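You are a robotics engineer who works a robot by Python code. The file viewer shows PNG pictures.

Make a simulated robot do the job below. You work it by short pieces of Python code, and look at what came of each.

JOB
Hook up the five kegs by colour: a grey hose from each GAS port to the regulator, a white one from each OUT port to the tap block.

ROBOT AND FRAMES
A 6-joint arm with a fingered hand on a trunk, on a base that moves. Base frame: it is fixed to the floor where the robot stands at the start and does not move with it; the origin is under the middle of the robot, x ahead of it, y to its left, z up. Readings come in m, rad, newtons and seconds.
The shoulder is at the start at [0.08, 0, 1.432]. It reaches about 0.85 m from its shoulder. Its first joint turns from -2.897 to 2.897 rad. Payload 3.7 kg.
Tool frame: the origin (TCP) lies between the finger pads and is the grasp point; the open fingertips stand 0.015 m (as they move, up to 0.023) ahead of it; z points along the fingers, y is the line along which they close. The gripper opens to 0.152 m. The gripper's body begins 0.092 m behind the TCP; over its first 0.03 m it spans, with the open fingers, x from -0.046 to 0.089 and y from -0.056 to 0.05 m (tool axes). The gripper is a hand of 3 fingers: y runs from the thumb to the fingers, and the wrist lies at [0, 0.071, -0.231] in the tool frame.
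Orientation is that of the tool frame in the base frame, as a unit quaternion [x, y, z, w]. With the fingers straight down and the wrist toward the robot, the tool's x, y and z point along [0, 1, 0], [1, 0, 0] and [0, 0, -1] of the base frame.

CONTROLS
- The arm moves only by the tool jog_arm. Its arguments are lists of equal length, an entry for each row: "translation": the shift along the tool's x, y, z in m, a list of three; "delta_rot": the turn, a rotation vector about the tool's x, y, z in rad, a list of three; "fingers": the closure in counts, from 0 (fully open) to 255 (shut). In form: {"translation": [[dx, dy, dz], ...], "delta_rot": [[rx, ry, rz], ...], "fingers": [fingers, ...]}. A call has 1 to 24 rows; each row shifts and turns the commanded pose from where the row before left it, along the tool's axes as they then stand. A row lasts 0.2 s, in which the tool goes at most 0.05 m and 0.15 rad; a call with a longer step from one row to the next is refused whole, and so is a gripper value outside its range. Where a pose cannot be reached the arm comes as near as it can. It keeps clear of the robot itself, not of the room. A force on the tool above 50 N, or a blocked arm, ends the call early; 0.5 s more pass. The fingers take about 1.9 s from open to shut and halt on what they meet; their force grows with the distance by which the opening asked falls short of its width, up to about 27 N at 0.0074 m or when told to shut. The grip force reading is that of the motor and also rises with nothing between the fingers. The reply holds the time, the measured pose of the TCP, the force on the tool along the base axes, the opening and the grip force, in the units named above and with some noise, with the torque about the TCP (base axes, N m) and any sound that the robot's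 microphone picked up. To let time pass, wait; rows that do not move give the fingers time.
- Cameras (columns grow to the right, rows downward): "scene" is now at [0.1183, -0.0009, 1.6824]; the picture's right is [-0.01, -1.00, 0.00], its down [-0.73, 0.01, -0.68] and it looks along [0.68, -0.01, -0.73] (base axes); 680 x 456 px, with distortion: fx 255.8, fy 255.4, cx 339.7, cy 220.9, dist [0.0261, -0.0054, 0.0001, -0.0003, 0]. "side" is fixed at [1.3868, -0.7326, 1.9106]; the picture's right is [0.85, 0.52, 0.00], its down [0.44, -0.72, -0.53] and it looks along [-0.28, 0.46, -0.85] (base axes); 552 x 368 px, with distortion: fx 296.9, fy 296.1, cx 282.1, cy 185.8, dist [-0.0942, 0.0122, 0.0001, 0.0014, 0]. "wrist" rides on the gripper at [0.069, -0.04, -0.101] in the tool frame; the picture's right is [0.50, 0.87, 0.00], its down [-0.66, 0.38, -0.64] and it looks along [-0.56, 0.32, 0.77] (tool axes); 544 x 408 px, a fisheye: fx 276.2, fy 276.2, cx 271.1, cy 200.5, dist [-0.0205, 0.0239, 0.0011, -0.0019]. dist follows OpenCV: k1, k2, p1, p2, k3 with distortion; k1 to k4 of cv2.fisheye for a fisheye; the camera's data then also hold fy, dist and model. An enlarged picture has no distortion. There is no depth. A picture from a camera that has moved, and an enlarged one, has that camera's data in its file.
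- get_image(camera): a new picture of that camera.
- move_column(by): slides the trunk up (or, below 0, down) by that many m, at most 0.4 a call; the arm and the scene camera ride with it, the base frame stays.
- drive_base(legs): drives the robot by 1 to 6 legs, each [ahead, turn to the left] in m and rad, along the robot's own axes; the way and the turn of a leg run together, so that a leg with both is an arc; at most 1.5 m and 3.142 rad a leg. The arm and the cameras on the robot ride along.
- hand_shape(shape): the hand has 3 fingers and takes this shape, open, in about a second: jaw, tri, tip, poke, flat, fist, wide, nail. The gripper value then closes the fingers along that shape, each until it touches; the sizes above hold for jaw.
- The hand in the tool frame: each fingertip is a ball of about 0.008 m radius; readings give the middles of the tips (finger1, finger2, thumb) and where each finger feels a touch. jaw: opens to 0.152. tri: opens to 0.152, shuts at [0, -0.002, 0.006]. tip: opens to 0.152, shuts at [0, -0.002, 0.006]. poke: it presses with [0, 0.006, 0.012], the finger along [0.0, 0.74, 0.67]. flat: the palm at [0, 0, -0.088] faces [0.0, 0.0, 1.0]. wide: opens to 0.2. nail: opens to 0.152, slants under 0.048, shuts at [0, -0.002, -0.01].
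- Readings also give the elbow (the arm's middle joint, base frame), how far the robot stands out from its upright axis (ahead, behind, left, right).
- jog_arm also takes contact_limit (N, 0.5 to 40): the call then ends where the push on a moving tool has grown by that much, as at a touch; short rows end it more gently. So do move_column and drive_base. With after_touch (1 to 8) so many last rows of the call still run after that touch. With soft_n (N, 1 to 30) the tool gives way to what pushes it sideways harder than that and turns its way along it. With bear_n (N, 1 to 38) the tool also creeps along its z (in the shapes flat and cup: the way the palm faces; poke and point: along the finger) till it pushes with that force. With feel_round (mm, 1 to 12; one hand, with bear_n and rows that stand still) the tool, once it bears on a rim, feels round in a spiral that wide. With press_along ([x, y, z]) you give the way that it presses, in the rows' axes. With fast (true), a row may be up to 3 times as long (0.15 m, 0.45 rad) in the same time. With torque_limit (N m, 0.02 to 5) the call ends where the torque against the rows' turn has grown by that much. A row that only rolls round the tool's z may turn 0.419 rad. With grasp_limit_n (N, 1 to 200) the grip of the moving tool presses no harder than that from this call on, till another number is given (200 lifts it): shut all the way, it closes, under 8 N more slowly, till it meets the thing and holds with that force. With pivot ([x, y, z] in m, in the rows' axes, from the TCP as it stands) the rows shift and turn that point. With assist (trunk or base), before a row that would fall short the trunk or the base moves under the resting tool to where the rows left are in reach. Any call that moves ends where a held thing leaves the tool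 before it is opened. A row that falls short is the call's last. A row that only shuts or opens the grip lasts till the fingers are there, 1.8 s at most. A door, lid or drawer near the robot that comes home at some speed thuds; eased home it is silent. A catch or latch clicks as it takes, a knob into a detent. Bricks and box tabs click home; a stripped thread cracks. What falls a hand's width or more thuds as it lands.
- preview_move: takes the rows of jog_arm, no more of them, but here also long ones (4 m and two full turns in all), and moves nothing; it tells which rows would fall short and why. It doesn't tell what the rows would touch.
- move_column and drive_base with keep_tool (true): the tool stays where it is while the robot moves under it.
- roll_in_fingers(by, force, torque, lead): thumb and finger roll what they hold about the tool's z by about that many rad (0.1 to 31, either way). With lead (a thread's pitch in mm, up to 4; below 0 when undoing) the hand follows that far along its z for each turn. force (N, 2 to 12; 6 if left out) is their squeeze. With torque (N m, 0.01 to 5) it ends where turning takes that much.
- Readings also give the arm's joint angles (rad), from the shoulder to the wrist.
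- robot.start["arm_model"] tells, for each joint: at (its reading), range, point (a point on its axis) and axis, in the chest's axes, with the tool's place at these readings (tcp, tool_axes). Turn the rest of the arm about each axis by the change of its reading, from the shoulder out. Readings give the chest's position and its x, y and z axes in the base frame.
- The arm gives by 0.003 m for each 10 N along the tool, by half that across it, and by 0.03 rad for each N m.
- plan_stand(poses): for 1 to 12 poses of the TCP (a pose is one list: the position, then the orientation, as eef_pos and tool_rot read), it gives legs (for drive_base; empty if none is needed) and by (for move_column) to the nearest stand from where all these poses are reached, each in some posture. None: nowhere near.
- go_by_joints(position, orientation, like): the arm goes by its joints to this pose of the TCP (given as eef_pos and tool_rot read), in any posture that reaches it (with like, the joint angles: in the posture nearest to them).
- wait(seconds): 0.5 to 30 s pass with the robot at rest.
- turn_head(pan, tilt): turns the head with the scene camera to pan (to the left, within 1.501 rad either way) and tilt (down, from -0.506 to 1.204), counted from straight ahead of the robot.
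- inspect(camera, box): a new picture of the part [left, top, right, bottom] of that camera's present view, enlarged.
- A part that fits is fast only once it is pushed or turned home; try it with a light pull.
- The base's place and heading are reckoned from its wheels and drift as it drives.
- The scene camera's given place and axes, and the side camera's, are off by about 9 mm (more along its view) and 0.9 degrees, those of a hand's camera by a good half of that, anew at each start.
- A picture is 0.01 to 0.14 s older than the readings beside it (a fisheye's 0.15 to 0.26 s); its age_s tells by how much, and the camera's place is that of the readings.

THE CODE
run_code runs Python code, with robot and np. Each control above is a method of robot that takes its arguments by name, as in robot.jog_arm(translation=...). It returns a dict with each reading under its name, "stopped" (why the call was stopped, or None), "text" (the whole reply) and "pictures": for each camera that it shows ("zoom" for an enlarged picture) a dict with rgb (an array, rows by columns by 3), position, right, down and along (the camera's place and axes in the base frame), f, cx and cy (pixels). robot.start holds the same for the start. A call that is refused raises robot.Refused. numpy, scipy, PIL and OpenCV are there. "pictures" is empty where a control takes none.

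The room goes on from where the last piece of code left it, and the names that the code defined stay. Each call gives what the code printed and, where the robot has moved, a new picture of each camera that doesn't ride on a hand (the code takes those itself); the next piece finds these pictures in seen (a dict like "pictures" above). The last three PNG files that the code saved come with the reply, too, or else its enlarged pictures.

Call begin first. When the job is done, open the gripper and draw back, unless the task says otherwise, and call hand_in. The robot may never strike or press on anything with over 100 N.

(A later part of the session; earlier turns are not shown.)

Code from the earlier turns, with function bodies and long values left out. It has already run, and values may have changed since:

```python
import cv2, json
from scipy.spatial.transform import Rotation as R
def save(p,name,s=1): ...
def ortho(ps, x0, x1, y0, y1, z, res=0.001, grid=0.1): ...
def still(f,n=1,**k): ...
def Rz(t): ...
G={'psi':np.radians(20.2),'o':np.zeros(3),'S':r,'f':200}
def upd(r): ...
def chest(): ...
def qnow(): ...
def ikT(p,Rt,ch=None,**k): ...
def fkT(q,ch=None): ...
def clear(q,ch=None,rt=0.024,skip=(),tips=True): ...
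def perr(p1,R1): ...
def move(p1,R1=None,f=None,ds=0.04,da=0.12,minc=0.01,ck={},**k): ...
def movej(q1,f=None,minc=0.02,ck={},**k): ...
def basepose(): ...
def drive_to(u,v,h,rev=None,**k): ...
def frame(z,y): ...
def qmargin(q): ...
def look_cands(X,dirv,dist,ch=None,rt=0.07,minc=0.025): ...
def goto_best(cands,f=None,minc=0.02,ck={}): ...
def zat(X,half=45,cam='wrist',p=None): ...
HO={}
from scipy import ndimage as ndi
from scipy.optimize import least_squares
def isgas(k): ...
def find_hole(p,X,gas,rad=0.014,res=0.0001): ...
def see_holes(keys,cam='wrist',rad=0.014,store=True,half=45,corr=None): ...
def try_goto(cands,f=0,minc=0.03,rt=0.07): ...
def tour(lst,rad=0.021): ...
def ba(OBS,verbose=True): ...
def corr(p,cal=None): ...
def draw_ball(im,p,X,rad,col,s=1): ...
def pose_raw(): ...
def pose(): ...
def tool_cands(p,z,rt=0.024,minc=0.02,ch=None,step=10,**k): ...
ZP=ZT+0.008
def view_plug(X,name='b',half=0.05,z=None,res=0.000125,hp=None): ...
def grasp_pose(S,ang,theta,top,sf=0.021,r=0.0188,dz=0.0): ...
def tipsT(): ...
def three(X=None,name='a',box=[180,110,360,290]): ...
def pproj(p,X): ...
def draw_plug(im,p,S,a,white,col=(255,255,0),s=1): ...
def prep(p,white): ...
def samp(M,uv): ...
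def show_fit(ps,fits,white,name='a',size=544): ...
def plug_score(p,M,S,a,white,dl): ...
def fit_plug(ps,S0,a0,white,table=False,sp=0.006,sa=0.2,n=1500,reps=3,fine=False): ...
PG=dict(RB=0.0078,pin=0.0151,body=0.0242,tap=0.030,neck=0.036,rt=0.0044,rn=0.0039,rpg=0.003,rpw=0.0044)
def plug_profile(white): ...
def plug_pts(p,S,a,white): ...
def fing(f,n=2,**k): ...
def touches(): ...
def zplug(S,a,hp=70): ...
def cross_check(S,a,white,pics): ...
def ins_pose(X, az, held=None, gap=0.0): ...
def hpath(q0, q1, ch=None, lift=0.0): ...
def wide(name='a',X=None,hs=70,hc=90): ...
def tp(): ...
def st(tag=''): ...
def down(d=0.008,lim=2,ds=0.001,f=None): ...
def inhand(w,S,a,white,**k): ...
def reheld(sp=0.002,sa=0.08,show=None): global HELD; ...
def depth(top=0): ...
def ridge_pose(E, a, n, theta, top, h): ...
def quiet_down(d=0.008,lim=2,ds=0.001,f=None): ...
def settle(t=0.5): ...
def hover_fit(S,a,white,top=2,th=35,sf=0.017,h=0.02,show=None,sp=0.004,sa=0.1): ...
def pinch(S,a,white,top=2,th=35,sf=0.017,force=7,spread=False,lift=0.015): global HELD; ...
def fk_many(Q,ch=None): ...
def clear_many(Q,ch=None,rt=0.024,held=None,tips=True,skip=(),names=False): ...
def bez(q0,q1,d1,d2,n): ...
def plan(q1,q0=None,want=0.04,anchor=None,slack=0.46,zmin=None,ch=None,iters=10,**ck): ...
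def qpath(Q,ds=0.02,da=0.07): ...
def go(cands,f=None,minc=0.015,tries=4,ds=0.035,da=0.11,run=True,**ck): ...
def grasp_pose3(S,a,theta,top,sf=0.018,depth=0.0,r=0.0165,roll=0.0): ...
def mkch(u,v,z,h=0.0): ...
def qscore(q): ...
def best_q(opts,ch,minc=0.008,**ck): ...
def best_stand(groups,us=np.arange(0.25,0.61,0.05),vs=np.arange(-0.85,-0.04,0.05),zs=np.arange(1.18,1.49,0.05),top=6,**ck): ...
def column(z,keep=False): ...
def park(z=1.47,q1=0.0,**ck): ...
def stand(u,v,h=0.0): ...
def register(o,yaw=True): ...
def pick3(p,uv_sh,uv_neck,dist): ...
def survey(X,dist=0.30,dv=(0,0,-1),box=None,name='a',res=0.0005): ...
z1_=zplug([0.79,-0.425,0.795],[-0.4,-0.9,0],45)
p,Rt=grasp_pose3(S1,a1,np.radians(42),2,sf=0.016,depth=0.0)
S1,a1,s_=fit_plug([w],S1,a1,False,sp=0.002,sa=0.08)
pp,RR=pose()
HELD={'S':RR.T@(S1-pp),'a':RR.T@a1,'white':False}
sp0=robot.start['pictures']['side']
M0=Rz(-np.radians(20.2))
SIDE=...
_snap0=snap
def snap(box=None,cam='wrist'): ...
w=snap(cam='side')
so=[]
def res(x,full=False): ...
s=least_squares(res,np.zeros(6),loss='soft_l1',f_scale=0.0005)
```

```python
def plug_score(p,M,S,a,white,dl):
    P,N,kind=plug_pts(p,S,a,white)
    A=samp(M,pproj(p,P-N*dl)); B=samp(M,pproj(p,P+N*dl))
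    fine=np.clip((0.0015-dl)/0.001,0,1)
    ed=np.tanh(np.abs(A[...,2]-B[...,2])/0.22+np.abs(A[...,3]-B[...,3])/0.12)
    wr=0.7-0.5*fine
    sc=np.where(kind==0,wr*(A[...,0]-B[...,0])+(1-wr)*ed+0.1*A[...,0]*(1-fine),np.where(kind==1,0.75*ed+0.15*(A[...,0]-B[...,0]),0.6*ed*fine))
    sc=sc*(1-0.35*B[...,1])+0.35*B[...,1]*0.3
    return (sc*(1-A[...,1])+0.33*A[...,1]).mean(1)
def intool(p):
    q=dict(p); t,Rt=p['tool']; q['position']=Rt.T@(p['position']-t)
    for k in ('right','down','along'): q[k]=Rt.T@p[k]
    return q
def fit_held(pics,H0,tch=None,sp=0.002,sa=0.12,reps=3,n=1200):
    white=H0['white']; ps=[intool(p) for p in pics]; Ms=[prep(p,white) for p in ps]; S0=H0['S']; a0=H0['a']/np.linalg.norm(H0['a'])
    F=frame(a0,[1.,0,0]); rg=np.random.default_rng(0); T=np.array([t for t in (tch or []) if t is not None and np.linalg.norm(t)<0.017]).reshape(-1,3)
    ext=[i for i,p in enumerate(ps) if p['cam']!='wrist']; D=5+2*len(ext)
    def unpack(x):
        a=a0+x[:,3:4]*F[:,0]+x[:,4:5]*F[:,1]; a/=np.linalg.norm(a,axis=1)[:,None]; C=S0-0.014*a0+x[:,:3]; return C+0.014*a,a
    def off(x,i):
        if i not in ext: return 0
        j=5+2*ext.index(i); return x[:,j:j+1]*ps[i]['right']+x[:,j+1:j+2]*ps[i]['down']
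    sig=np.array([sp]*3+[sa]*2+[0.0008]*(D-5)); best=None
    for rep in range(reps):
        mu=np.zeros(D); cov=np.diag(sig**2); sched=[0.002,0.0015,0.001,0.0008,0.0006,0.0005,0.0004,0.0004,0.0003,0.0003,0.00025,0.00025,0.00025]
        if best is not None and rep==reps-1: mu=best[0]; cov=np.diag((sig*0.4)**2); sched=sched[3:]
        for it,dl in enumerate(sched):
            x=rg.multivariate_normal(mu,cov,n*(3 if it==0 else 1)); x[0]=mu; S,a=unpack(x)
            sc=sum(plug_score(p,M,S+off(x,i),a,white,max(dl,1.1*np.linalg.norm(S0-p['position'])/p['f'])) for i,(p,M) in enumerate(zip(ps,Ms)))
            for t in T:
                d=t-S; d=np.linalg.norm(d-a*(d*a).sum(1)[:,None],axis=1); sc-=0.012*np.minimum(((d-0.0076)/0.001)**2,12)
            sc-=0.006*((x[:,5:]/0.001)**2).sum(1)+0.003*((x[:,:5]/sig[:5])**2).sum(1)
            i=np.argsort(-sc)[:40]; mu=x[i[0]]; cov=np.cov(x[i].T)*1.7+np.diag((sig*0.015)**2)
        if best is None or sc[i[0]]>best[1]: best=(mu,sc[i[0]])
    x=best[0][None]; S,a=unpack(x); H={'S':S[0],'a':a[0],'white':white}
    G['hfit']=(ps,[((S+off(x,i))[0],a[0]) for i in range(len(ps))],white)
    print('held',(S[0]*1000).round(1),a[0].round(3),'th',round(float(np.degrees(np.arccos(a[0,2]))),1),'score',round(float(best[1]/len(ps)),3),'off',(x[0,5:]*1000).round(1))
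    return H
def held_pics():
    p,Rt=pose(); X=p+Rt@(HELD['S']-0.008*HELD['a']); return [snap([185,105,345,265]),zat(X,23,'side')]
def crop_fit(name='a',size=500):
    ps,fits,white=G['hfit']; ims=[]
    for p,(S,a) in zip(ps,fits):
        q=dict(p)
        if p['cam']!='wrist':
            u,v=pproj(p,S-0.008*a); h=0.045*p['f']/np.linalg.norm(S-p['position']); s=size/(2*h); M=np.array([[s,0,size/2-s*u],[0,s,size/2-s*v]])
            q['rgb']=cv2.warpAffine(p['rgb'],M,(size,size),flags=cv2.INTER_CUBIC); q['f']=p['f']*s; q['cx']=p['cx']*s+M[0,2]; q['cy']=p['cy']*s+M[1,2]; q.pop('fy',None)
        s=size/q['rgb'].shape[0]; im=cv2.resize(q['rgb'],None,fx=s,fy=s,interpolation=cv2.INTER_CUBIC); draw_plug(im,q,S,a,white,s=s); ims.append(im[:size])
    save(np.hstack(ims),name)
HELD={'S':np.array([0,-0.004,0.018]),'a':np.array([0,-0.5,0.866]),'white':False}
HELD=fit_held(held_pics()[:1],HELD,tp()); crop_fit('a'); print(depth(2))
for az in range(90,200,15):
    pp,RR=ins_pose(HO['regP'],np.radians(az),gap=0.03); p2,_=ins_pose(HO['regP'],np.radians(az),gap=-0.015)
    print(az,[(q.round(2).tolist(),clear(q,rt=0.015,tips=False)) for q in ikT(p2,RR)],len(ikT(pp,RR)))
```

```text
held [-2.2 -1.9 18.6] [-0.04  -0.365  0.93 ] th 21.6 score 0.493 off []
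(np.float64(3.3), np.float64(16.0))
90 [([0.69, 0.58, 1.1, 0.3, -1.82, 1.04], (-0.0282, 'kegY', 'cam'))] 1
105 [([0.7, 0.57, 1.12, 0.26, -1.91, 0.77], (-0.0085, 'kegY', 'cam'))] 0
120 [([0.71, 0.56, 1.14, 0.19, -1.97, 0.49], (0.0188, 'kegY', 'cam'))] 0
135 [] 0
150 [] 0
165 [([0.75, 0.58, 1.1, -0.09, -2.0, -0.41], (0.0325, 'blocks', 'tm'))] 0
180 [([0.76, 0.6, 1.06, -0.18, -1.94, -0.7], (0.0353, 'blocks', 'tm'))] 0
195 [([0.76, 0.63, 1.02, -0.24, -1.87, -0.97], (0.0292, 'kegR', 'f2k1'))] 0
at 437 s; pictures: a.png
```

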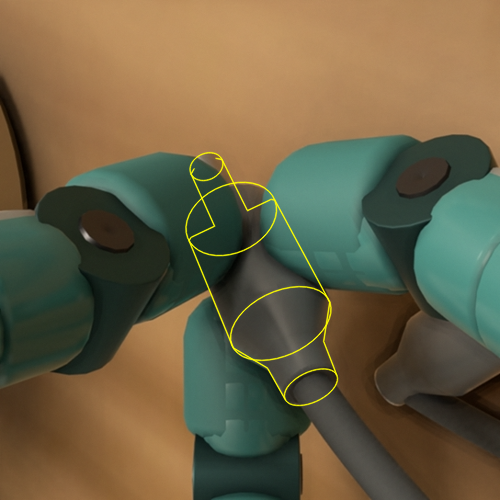

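```python
def ins_options(key,zs=np.arange(1.24,1.481,0.04),azs=range(0,360,15),base=None,held=None,show=8,gap=0.035):
    c,C=chest(); out=[]
    for z in zs:
        ch=(np.array([c[0],c[1],z]),C) if base is None else mkch(base[0],base[1],z)
        for az in azs:
            A=[[q for q in ikT(*ins_pose(HO[key],np.radians(az),held,gap=g),ch) if q[4]<0] for g in (-0.015,gap)]
            if not(A[0] and A[1]) or np.abs(A[0][0]-A[1][0]).max()>0.8: continue
            Q=np.array([A[0][0],A[1][0]]); cl=clear_many(Q,ch,rt=0.022,tips=False,names=True); s=min(qscore(q) for q in Q)
            out.append((min(s,0.3)+min(cl[0],0.025)*15,round(z,2),az,round(s,2),cl[:3],Q[1].round(2).tolist()))
    out.sort(key=lambda x:-x[0]); seen_=set()
    for o in out:
        if o[2] in seen_ or len(seen_)>=show: continue
        seen_.add(o[2]); print(o[1:])
    return out
o=ins_options('regP',show=14); print(qnow())
```

```text
(np.float64(1.44), 165, np.float64(0.12), (0.0341, 'blocks', 'tm'), [0.75, 0.59, 0.97, -0.09, -1.87, -0.4])
(np.float64(1.44), 150, np.float64(0.11), (0.0282, 'blocks', 'tm'), [0.74, 0.58, 0.99, 0.0, -1.9, -0.11])
(np.float64(1.4), 195, np.float64(0.1), (0.0278, 'kegR', 'f2k1'), [0.76, 0.62, 1.06, -0.25, -1.91, -0.98])
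(np.float64(1.44), 180, np.float64(0.07), (0.0372, 'blocks', 'tm'), [0.76, 0.62, 0.93, -0.17, -1.82, -0.67])
(np.float64(1.44), 135, np.float64(0.12), (0.0216, 'blocks', 'tm'), [0.72, 0.57, 1.01, 0.1, -1.89, 0.18])
(np.float64(1.44), 120, np.float64(0.15), (0.0182, 'blocks', 'tm'), [0.71, 0.57, 1.01, 0.18, -1.85, 0.47])
(np.float64(1.4), 210, np.float64(0.19), (0.0153, 'kegR', 'f2k1'), [0.77, 0.65, 1.01, -0.29, -1.82, -1.24])
(np.float64(1.32), 270, np.float64(0.31), (0.0022, 'kegR', 'f2b'), [0.75, 0.76, 1.11, -0.28, -1.69, -2.27])
(np.float64(1.36), 255, np.float64(0.25), (0.0012, 'kegR', 'f2k1'), [0.75, 0.73, 1.02, -0.32, -1.65, -2.0])
(np.float64(1.36), 240, np.float64(0.26), (0.0002, 'kegR', 'f2k1'), [0.76, 0.7, 1.06, -0.33, -1.75, -1.77])
(np.float64(1.32), 285, np.float64(0.33), (-0.0032, 'kegR', 'palm'), [0.73, 0.77, 1.08, -0.23, -1.62, -2.5])
(np.float64(1.4), 225, np.float64(0.15), (0.0054, 'kegR', 'f2k1'), [0.77, 0.68, 0.96, -0.32, -1.71, -1.48])
(np.float64(1.32), 300, np.float64(0.27), (-0.0142, 'kegR', 'palm'), [0.72, 0.78, 1.07, -0.17, -1.57, -2.74])
(np.float64(1.44), 105, np.float64(0.16), (-0.0084, 'kegY', 'cam'), [0.7, 0.58, 1.0, 0.25, -1.79, 0.74])
[ 0.384  0.077  1.292 -1.473 -1.576 -1.367]
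at 437 s; pictures: none, as the robot has not moved
```

```python
column(1.435); st('col')
def goto_port(key,az,gap=0.03,minc=0.015,**k):
    p,Rt=ins_pose(HO[key],np.radians(az),gap=gap); c=[q for q in ikT(p,Rt) if q[4]<0]
    r=go(c,held=HELD,rt=0.018,ds=0.02,da=0.07,minc=minc,**k); settle(); st('port'); return r
r=goto_port('regP',172)
pics=held_pics(); HELD=fit_held(pics,HELD,tp()); crop_fit('a'); wide('b')
```

```text
col z 0.897 tipz [0.8892 0.8876 0.9012] r [0.0118 0.015  0.0097] tz [0.0046 0.0053 0.0036] [True, True, True] chord 15.0 0.0137 27.2 [-0.1, -0.5, 0.1]
port z 0.8932 tipz [0.8917 0.8911 0.8859] r [0.0118 0.0157 0.0092] tz [0.0046 0.0046 0.0043] [True, True, True] chord 15.1 0.0132 27.0 [-0.2, 0.5, -0.2]
held [-1.9 -0.9 17.8] [-0.029 -0.284  0.958] th 16.6 score 0.461 off [ 1.6 -1.1]
at 451 s; pictures: scene, side, a.png, b.png
```

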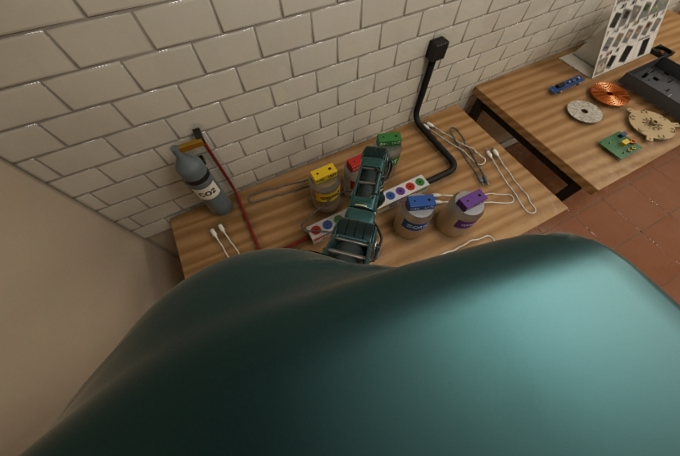

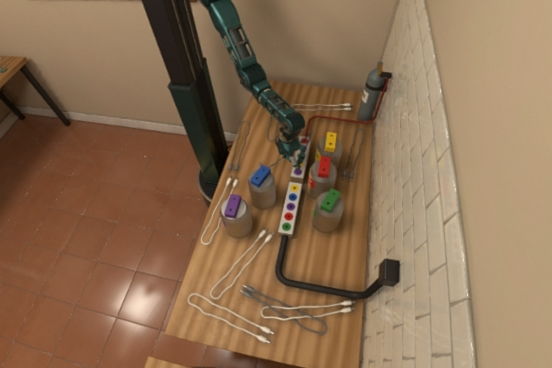

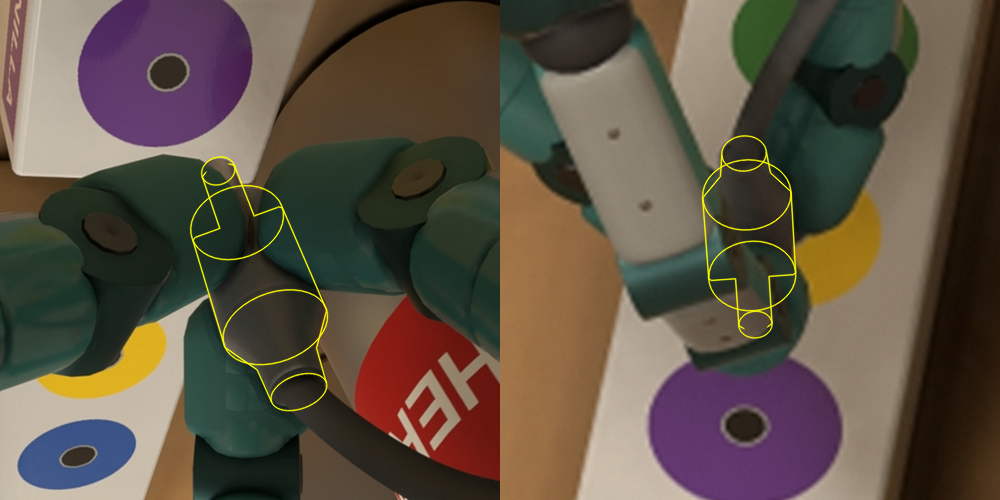

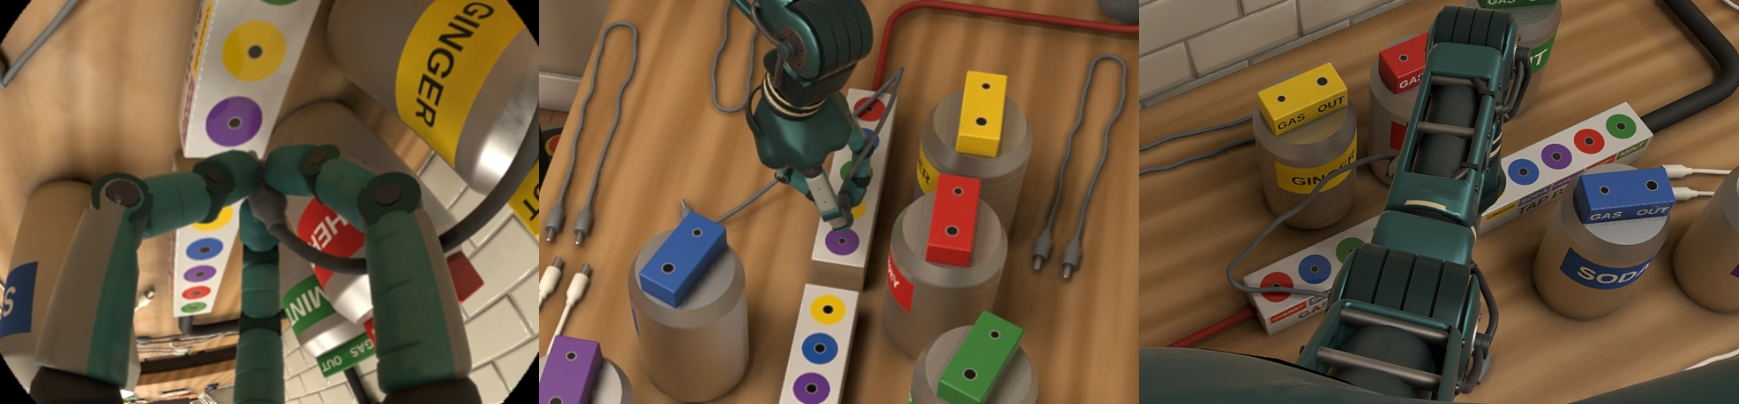

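```python
def find_hole(p,X,gas,rad=0.014,res=0.0001):
    o=ortho([p],X[0]-rad,X[0]+rad,X[1]-rad,X[1]+rad,X[2],res,0); valid=o.sum(2)>0
    if valid.mean()<0.3: return None
    r0=(0.00375 if gas else 0.0052)/res; best=None
    for g in (o.max(2),o.min(2),o.mean(2)):
        g=cv2.GaussianBlur(g.astype(np.float32),(0,0),1.0); lo=np.percentile(g[valid],1); hi=np.percentile(g[valid],99)
        for fr in (0.2,0.3,0.4,0.5,0.6):
            m=(g<lo+fr*(hi-lo))&valid; m=ndi.binary_opening(m,iterations=2); lab,n=ndi.label(m)
            for i,sl in enumerate(ndi.find_objects(lab)):
                if max(sl[0].stop-sl[0].start,sl[1].stop-sl[1].start)>2.8*r0: continue
                mm=ndi.binary_fill_holes(lab[sl]==i+1); rr=np.sqrt(mm.sum()/np.pi)
                if not 0.8*r0<rr<1.2*r0: continue
                yy,xx=np.nonzero(mm); cy,cx=yy.mean(),xx.mean(); e=np.hypot(yy-cy,xx-cx).max()/rr+0.2*abs(rr/r0-1)
                if e<1.14 and (best is None or e<best[0]): best=(e,cy+sl[0].start,cx+sl[1].start,rr*res)
    if best is None: return None
    return np.array([X[0]+rad-best[1]*res,X[1]+rad-best[2]*res,X[2]]),best[3]
def hole_now(key,rad=0.016):
    z=zat(HO[key],60); f=find_hole(z,HO[key],isgas(key),rad); G['hz']=z
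    if f is None: print('hole not seen'); return None
    print('hole',key,((f[0]-HO[key])*1000).round(1)[:2],'r',round(f[1]*1000,2)); return f[0]
def pin_tip():
    p,Rt=pose(); return p+Rt@(HELD['S']+HELD['a']*PG['pin'])
def servo(X,az,gap,n=2):
    p,Rt=ins_pose(X,np.radians(az),gap=gap)
    for i in range(n):
        move(p,Rt,ds=0.01,da=0.05,minc=-0.002,ck={'rt':0.016,'tips':False}); settle(); e,ea=perr(p,Rt)
        if np.abs(e).max()<0.0008 and ea<0.012: break
    return e,ea
X=hole_now('regP'); print(servo(X,172,0.022)); X=hole_now('regP')
pics=held_pics(); HELD=fit_held(pics[:1],HELD,tp(),sa=0.06); print(servo(X,172,0.005),qnow())
r=quiet_down(0.012,2,0.001); settle(); print('tip-hole',((pin_tip()-X)*1000).round(1),r['stopped'],G['S']['wrist_force']); three(name='a',box=[200,120,330,250])
```

```text
hole regP [-1.3 -1.2] r 3.79
(array([-0.0002, -0.0002,  0.0009]), 0.0068)
hole regP [-0.2 -0.7] r 3.73
held [-2.5 -0.5 18.3] [-0.007 -0.296  0.955] th 17.2 score 0.506 off []
(array([ 0.0001,  0.0008, -0.0001]), 0.0038) [ 0.724  0.702  0.665 -0.202 -1.707 -0.548]
tip-hole [ 0.3 -1.5 -0.8] stopped in row 8: the force on the tool changed by as much as was asked; the commanded pose now lies on the row's line, as far along as the tool got [-1.4, -0.6, 1.6]
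at 464 s; pictures: scene, side, a.png
```

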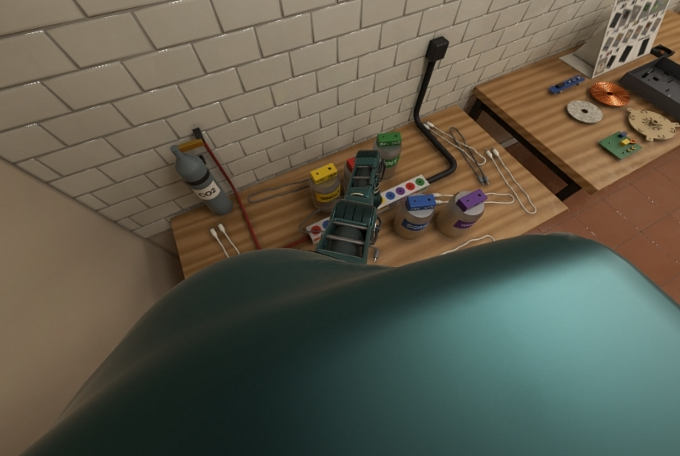

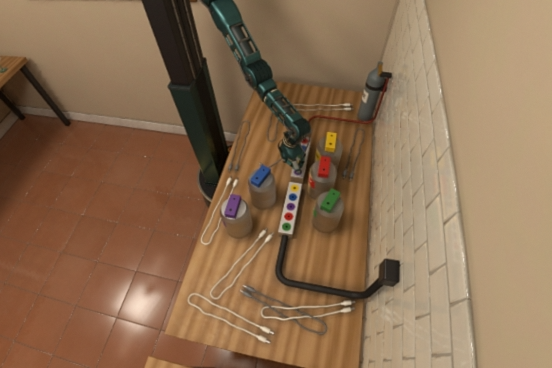

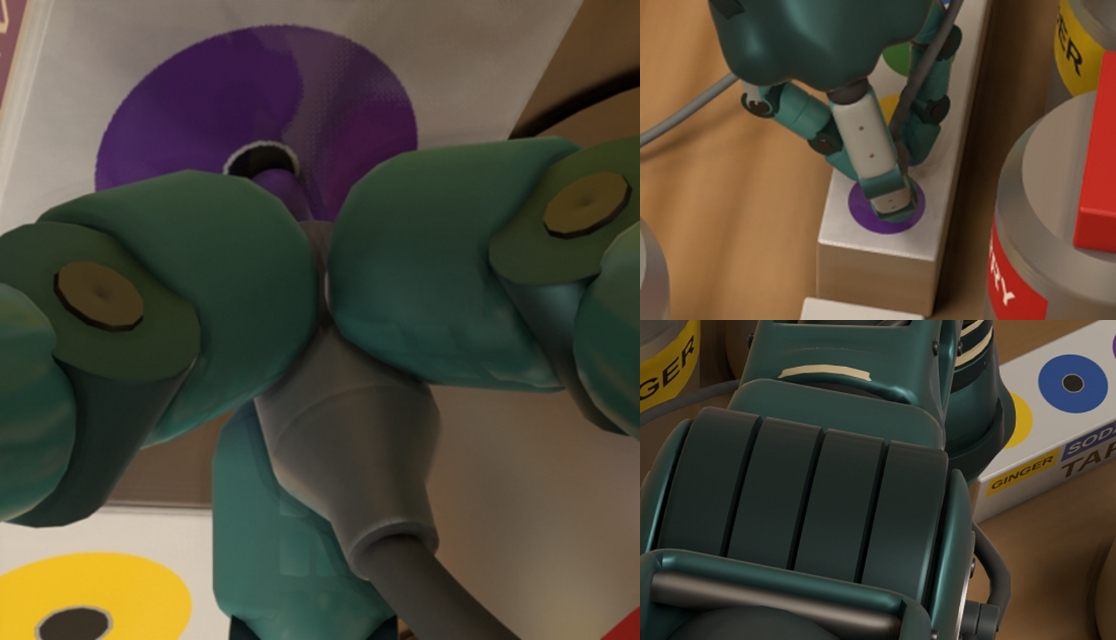

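```python
def feel(bear=12,mm=4,n=3):
    p,Rt=pose(); d=(Rt.T@np.array([0,0,-1.])).tolist()
    k={'feel_round':mm} if mm else {}
    r=upd(still(255,n,bear_n=bear,press_along=d,**k)); 
    print([l for l in r['text'].split('\n') if not any(l.startswith(x) for x in ('eef','tool_rot','shape','joint','elbow','trunk','robot x','stands','chest','head','fingertips','wrist_t','opening'))]); return r
r=feel(12,4); print('tip-hole',((pin_tip()-X)*1000).round(1)); three(name='a',box=[200,120,330,250])
```

```text
['time: 469.1', 'wrist_force: [-2.5, 1.1, 3.5]', 'mean force: [-0.49, 0.47, 4.43]', 'grip_force: 26.3', 'touch: [[0.005, 0.0042, 0.0039], [-0.0091, 0.0055, 0.0039], [-0.0013, -0.0038, 0.0048]]', 'the tool went since the first touch: [-0.0015, 0.0005, -0.0112]', 'stopped in row 3: it sank and bears again, or is held from two sides; the commanded pose is now the measured one']
tip-hole [ -0.8   0.3 -11.4]
at 469 s; pictures: scene, side, a.png
```

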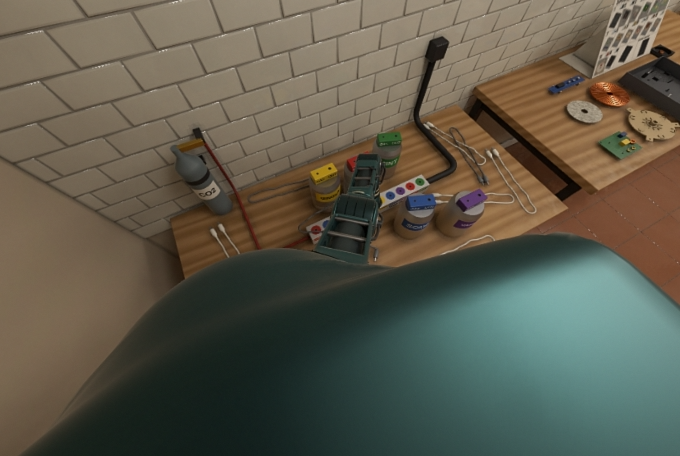

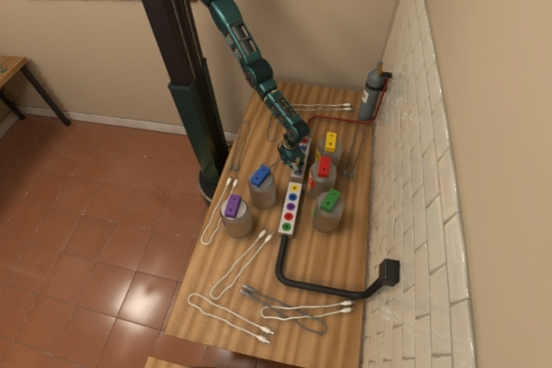

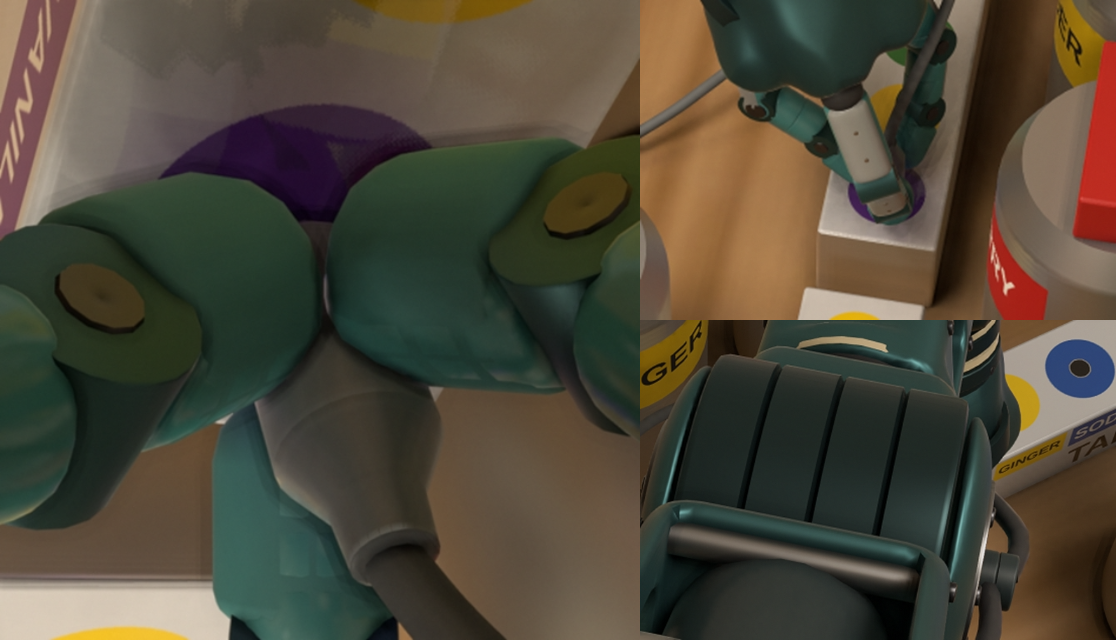

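```python
def sounds(r): return [l for l in r['text'].split('\n') if any(x in l.lower() for x in ('sound','click','hear','thud'))]
def step(dz,n=3):
    p,Rt=pose(); d=(Rt.T@np.array([0,0,dz])).tolist()
    r=upd(robot.jog_arm(translation=[d]+[[0,0,0]]*n,delta_rot=[[0,0,0]]*(n+1),fingers=[G['f']]*(n+1))); return r
for i in range(10):
    r=step(-0.001); F=r.get('mean force',r['wrist_force']); print(((pin_tip()-X)*1000).round(1),F,sounds(r),tipsT()[:,2].round(4),r['stopped'])
    if F[2]>16: break
three(name='a',box=[200,120,330,250])
```

```text
[ -0.8   0.9 -11.4] [-2.67, 1.25, 5.43] [] [0.8491 0.8493 0.846 ] None
[ -0.6   0.8 -11.9] [-3.1, 2.28, 8.1] [] [0.8486 0.8489 0.8455] None
[ -0.6   0.9 -12.1] [-3.03, 2.47, 10.21] [] [0.8483 0.8486 0.8452] None
[ -0.7   0.7 -13.3] [-4.27, 2.33, 11.98] [] [0.8471 0.8474 0.844 ] None
[ -0.4   0.5 -13.1] [-3.95, 2.61, 12.76] [] [0.8474 0.8477 0.8443] None
[ -1.    1.2 -13.9] [-3.58, 2.76, 9.82] ['heard: snap'] [0.8465 0.8468 0.8434] None
[ -0.2   1.2 -15.9] [-3.61, 2.08, 10.16] [] [0.8449 0.8449 0.8415] None
[  0.1   0.9 -15.5] [-4.08, 2.56, 11.09] [] [0.8457 0.8453 0.8418] None
[  0.3   0.1 -17.2] [-4.39, 3.1, 13.96] [] [0.844  0.8436 0.8401] None
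[ -0.1   0.4 -17.1] [-5.63, 3.79, 16.88] [] [0.8441 0.8437 0.8402] None
at 478 s; pictures: scene, side, a.png
```

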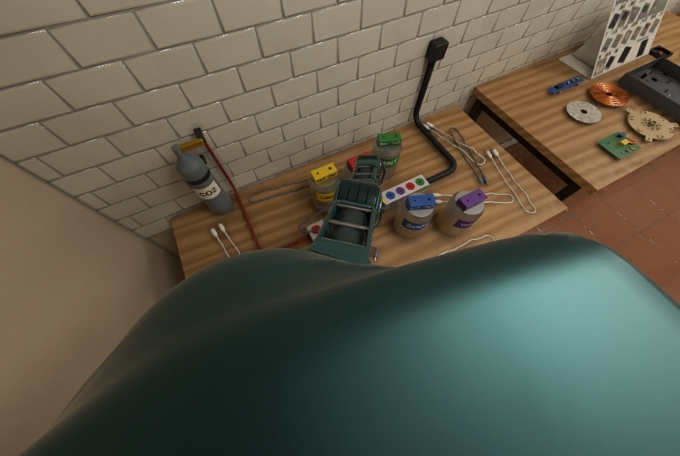

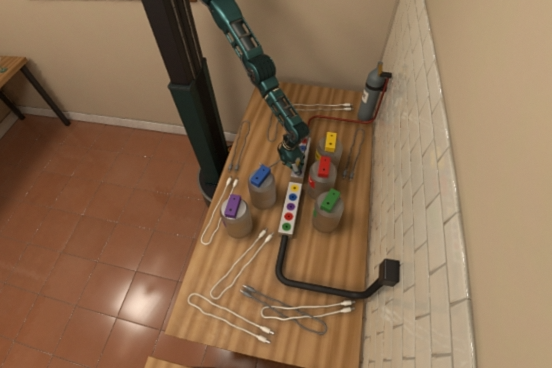

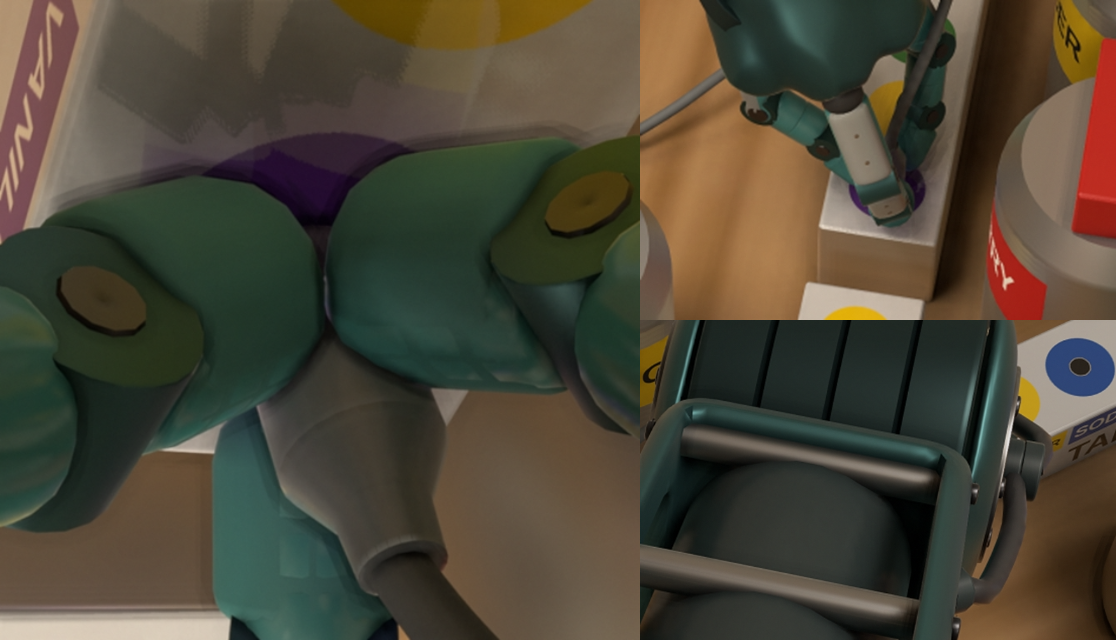

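```python
for i in range(12):
    r=step(0.0015 if i<3 else 0.0007); F=r.get('mean force',r['wrist_force']); print(((pin_tip()-X)*1000).round(1),F,sounds(r))
    if F[2]<-2.5: break
r=step(-0.0007)
r=fing(195,3); st('open')
p,Rt=pose(); r=move(p+[0,0,0.03],ds=0.01,minc=-1,contact_limit=4); st('up'); three(X+[0,0,0.02],name='a')
```

```text
[ -0.1   0.3 -16.9] [-5.84, 3.46, 15.47] []
[ -0.5   0.7 -17.4] [-4.4, 3.0, 11.48] []
[ -0.3   0.4 -16.7] [-2.16, 1.97, 6.35] []
[ -0.6   1.2 -16.6] [-1.11, 1.29, 3.66] []
[ -0.6   1.4 -16.7] [-2.09, 2.49, 3.8] []
[ -0.7   1.3 -16.6] [-1.64, 1.58, 1.43] []
[ -0.7   1.3 -16.6] [-2.32, 1.61, 0.53] []
[ -0.6   1.4 -16.1] [-1.46, 2.56, -1.52] []
[  0.4   1.  -15.5] [-2.03, 1.22, -5.54] []
open z 0.8523 tipz [0.8502 0.85   0.8399] r [0.0256 0.0267 0.0251] tz [0.0065 0.0064 0.0048] [False, False, True] chord None 0.0368 0.0 [2.6, 1.0, 9.3]
up z 0.8783 tipz [0.8773 0.8759 0.8641] r [0.0265 0.0267 0.0269] tz [0.0055 0.0064 0.0063] [False, False, False] chord None 0.0362 0.1 [-0.8, -0.6, 0.9]
at 491 s; pictures: scene, side, a.png
```

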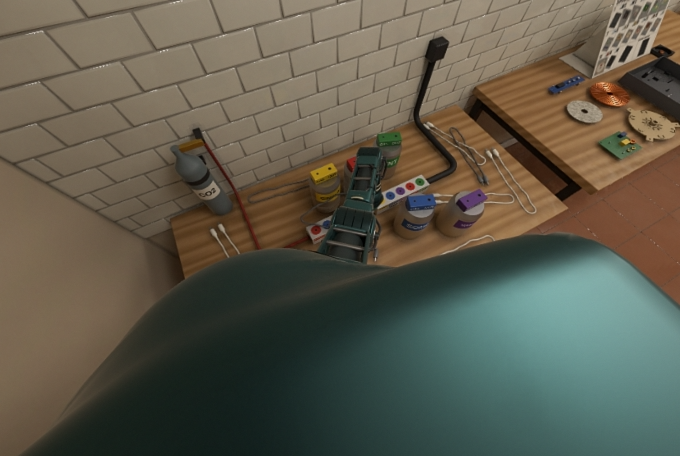

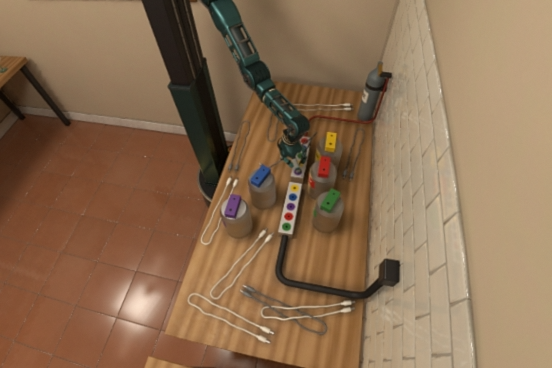

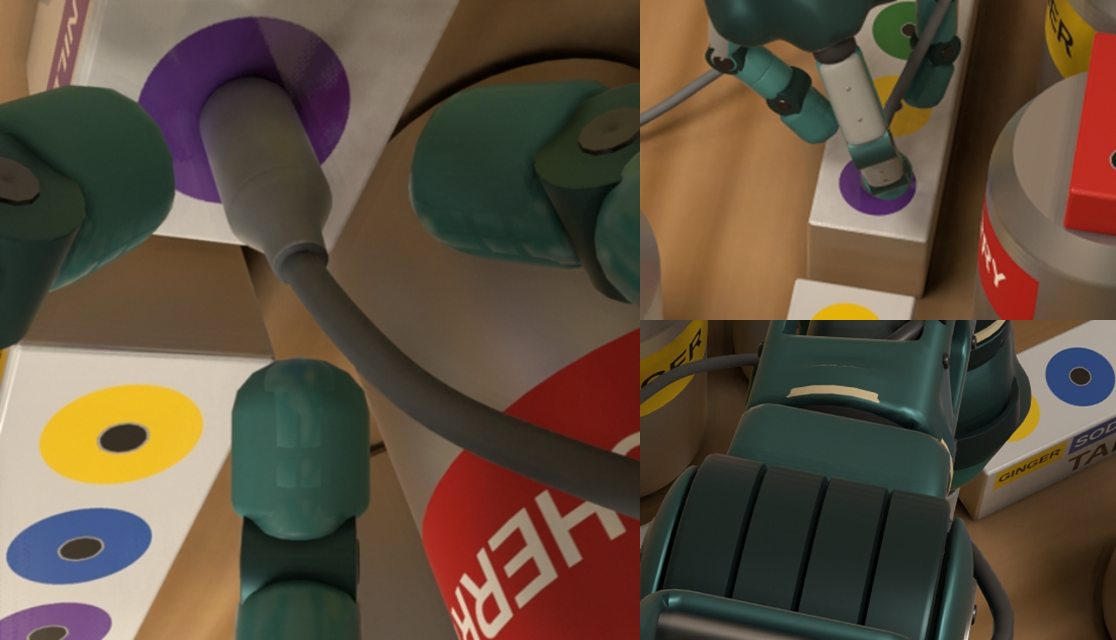

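```python
p,Rt=pose(); r=move(p+[-0.03,0,0.04],ds=0.012,minc=0,contact_limit=3); st('up'); wide('a')
print(qnow()); column(1.48)
p,Rt=pose(); r=move(p+[-0.03,0,0.0],ds=0.012,minc=0,contact_limit=3); st('up'); wide('b',X+[-0.05,0.08,0.08])
```

```text
up z 0.9168 tipz [0.9158 0.9143 0.9026] r [0.0265 0.0267 0.0269] tz [0.0055 0.0064 0.0063] [False, False, False] chord None 0.0363 0.0 [0.8, 0.5, -0.1]
[ 0.77   0.546  1.143 -0.229 -2.011 -0.668]
Traceback (most recent call last):
  File "code67", line 4, in <module>
    p,Rt=pose(); r=move(p+[-0.03,0,0.0],ds=0.012,minc=0,contact_limit=3); st('up'); wide('b',X+[-0.05,0.08,0.08])
                   ~~~~^^^^^^^^^^^^^^^^^^^^^^^^^^^^^^^^^^^^^^^^^^^^^^^^^
  File "code9", line 90, in move
    if qs is None or wv[0]<minc: raise Exception('path bad %s'%(wv,))
                                 ^^^^^^^^^^^^^^^^^^^^^^^^^^^^^^^^^^^^
Exception: path bad ('limit', 0, array([ 0.78,  0.52,  1.18, -0.24, -2.02, -0.69]))
at 495 s; pictures: scene, side, a.png
```

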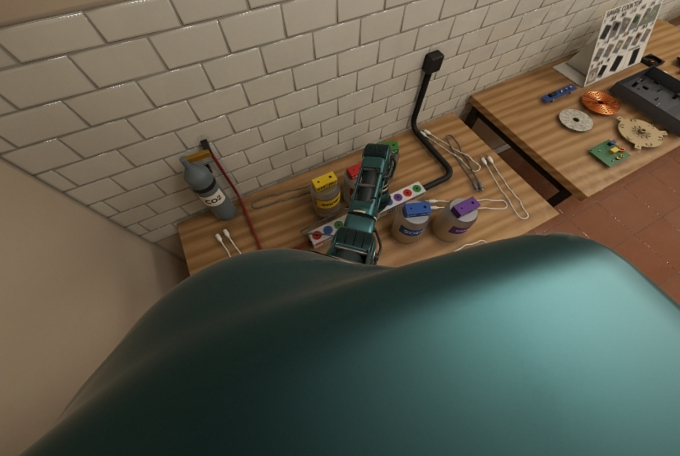

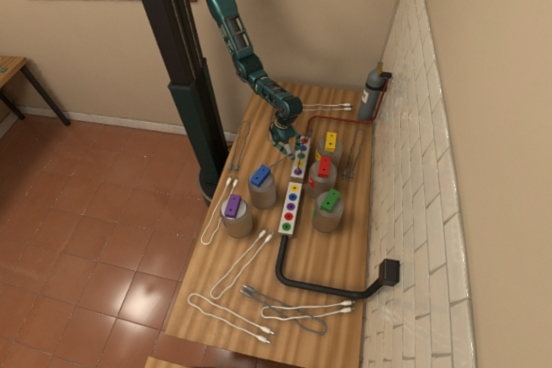

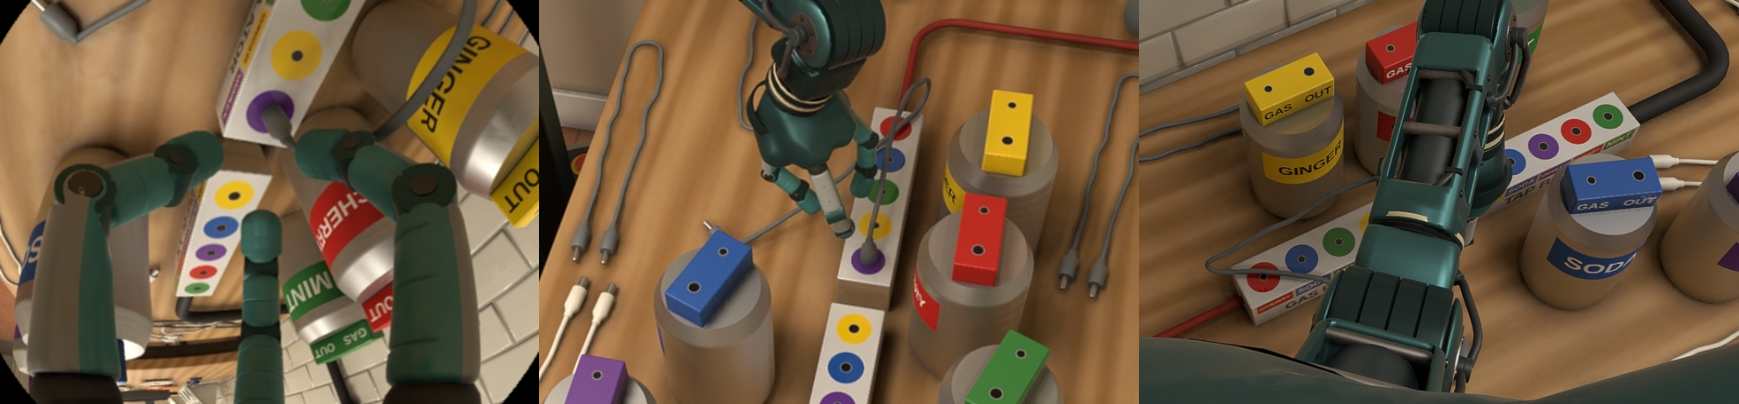

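```python
G['kw']={}
q=qnow(); q2=q.copy(); q2[1]+=0.18; q2[2]+=0.25; print(fkT(q2)[0]); r=movej(q2,contact_limit=3)
park(1.48,q1=-0.6); settle()
def overview(name='a',box=(0.60,1.32,-1.17,0.27),z=None,res=0.0012):
    tiles=[snap([x,y,x+150,y+100],'side') for x in (150,280) for y in (70,165,265)]
    save(ortho(tiles,*box,z or ZP,res,0.1),name)
def sideview(name='a',box=(195,105,385,250),s=2):
    save(snap(box,'side'),name,s)
sideview('a'); z=zat(np.array([0.9,-0.35,0.88]),110,'scene'); save(z,'b',1.3)
```

```text
[ 1.02628077 -0.50873322  1.13853614]
at 509 s; pictures: scene, side, a.png, b.png
```

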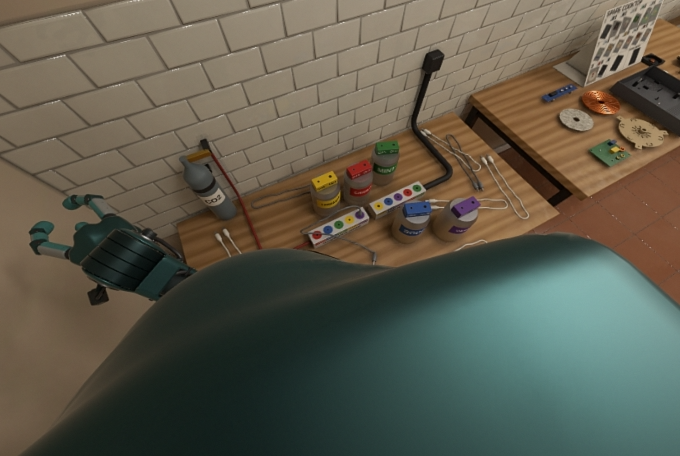

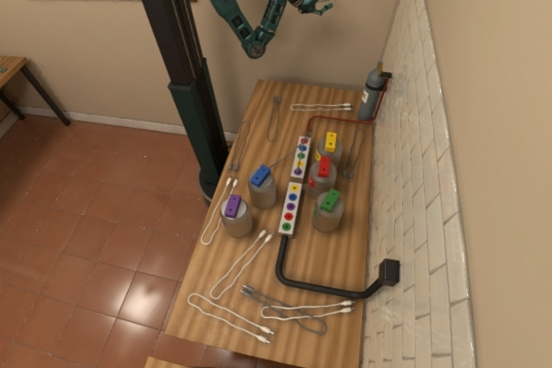

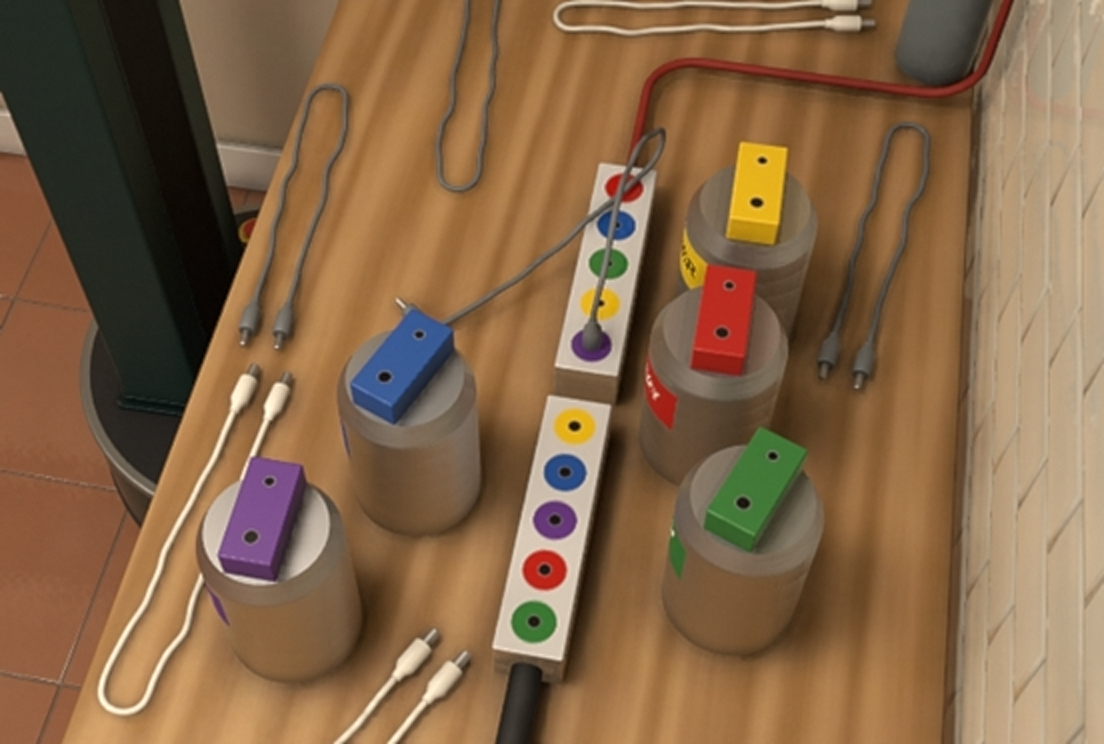

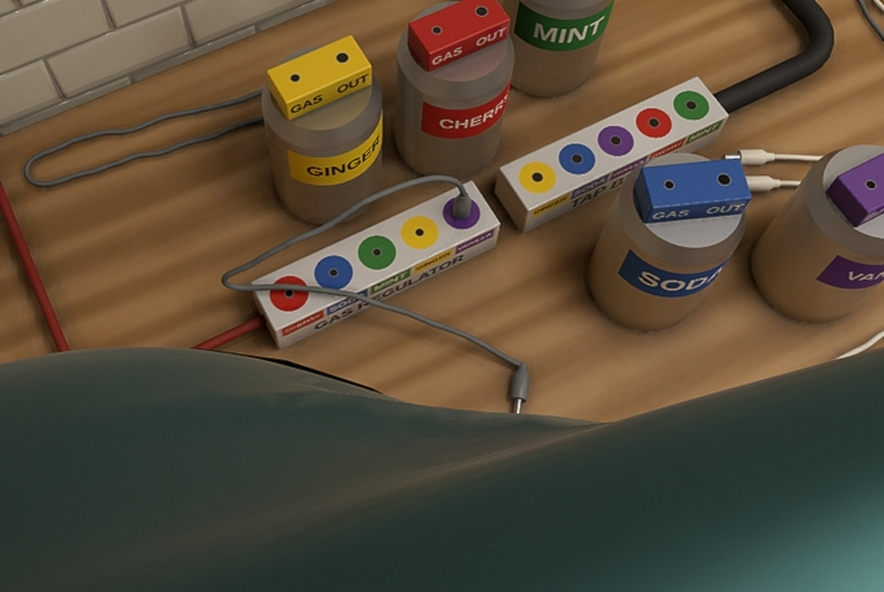

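```python
column(1.40)
w=survey([0.77,-0.38],dist=0.28,box=(0.62,1.02,-0.60,-0.10))
```

```text
at 519 s; pictures: scene, side, a.png
```

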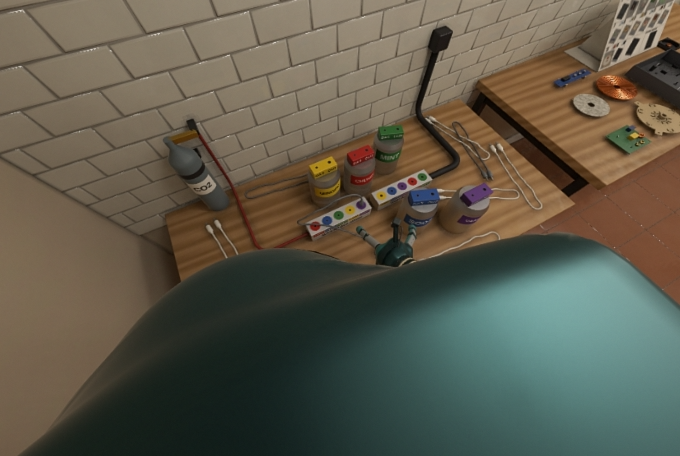

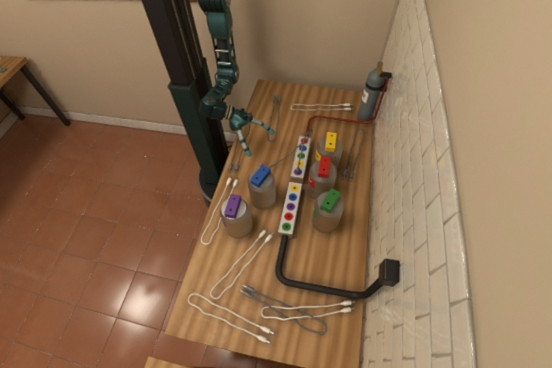

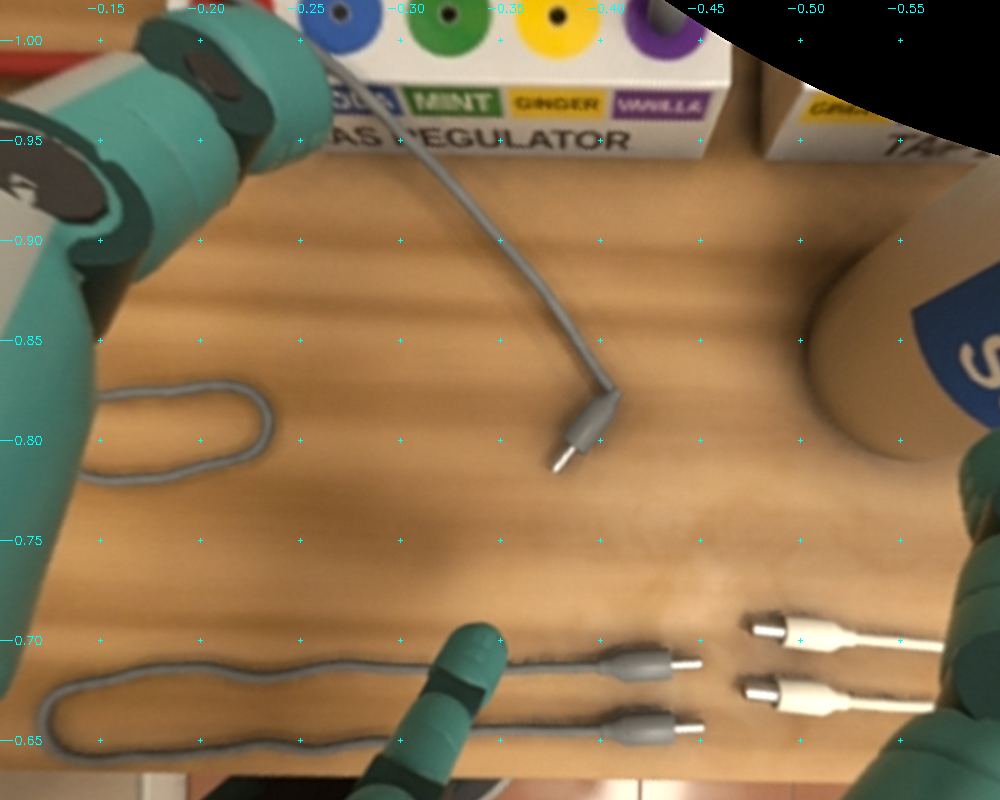

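```python
def adir(d): return np.array([np.cos(np.radians(d)),np.sin(np.radians(d)),0])
def hdg(a): return float(np.degrees(np.arctan2(a[1],a[0])))
def find_plug(S,d,white,show='a',hp=45,**k):
    S=np.array([S[0],S[1],ZP]); z=zplug(S,adir(d),hp); k.setdefault('sp',0.005); S,a,s_=fit_plug([z],S,adir(d),white,table=True,**k); print('plug',S.round(4),round(hdg(a),1),s_)
    if show: show_fit([z],[(S,a)],white,show,size=360)
    return S,a
S1,a1=find_plug([0.797,-0.387],145,False)
def turn_options(S,d0,S2,d1,zs=(1.28,1.34,1.40,1.46),base=None,ths=(55,65,75,85),show=6):
    c,C=chest(); out=[]
    for z in zs:
        ch=(np.array([c[0],c[1],z]),C) if base is None else mkch(base[0],base[1],z)
        for top in (0,1,2):
            for th in ths:
                P=[grasp_pose(np.array(S[:2])+(np.array(S2[:2])-np.array(S[:2]))*t,np.radians(d0+(d1-d0)*t),np.radians(th),top,sf=0.015) for t in np.linspace(0,1,9)]
                Q=[[q for q in ikT(p,Rt,ch) if q[4]<0] for p,Rt in P]
                if not all(Q): continue
                Q=np.array([q[0] for q in Q])
                if np.abs(np.diff(Q,axis=0)).max()>1.0: continue
                cl=clear_many(Q,ch,tips=False,names=True); out.append((min(min(qscore(q) for q in Q),0.3)+15*min(cl[0],0.02)-th*0.001,z,top,th,round(min(qscore(q) for q in Q),2),cl[:3]))
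    out.sort(key=lambda x:-x[0])
    for o in out[:show]: print(o[1:])
    return out
o=turn_options(S1,145,[0.765,-0.43],270)
```

```text
plug [ 0.7963 -0.386   0.7889] 141.0 0.603
(1.46, 1, 85, np.float64(-0.1), (0.0228, 'kegB', 'wrist'))
at 519 s; pictures: a.png
```

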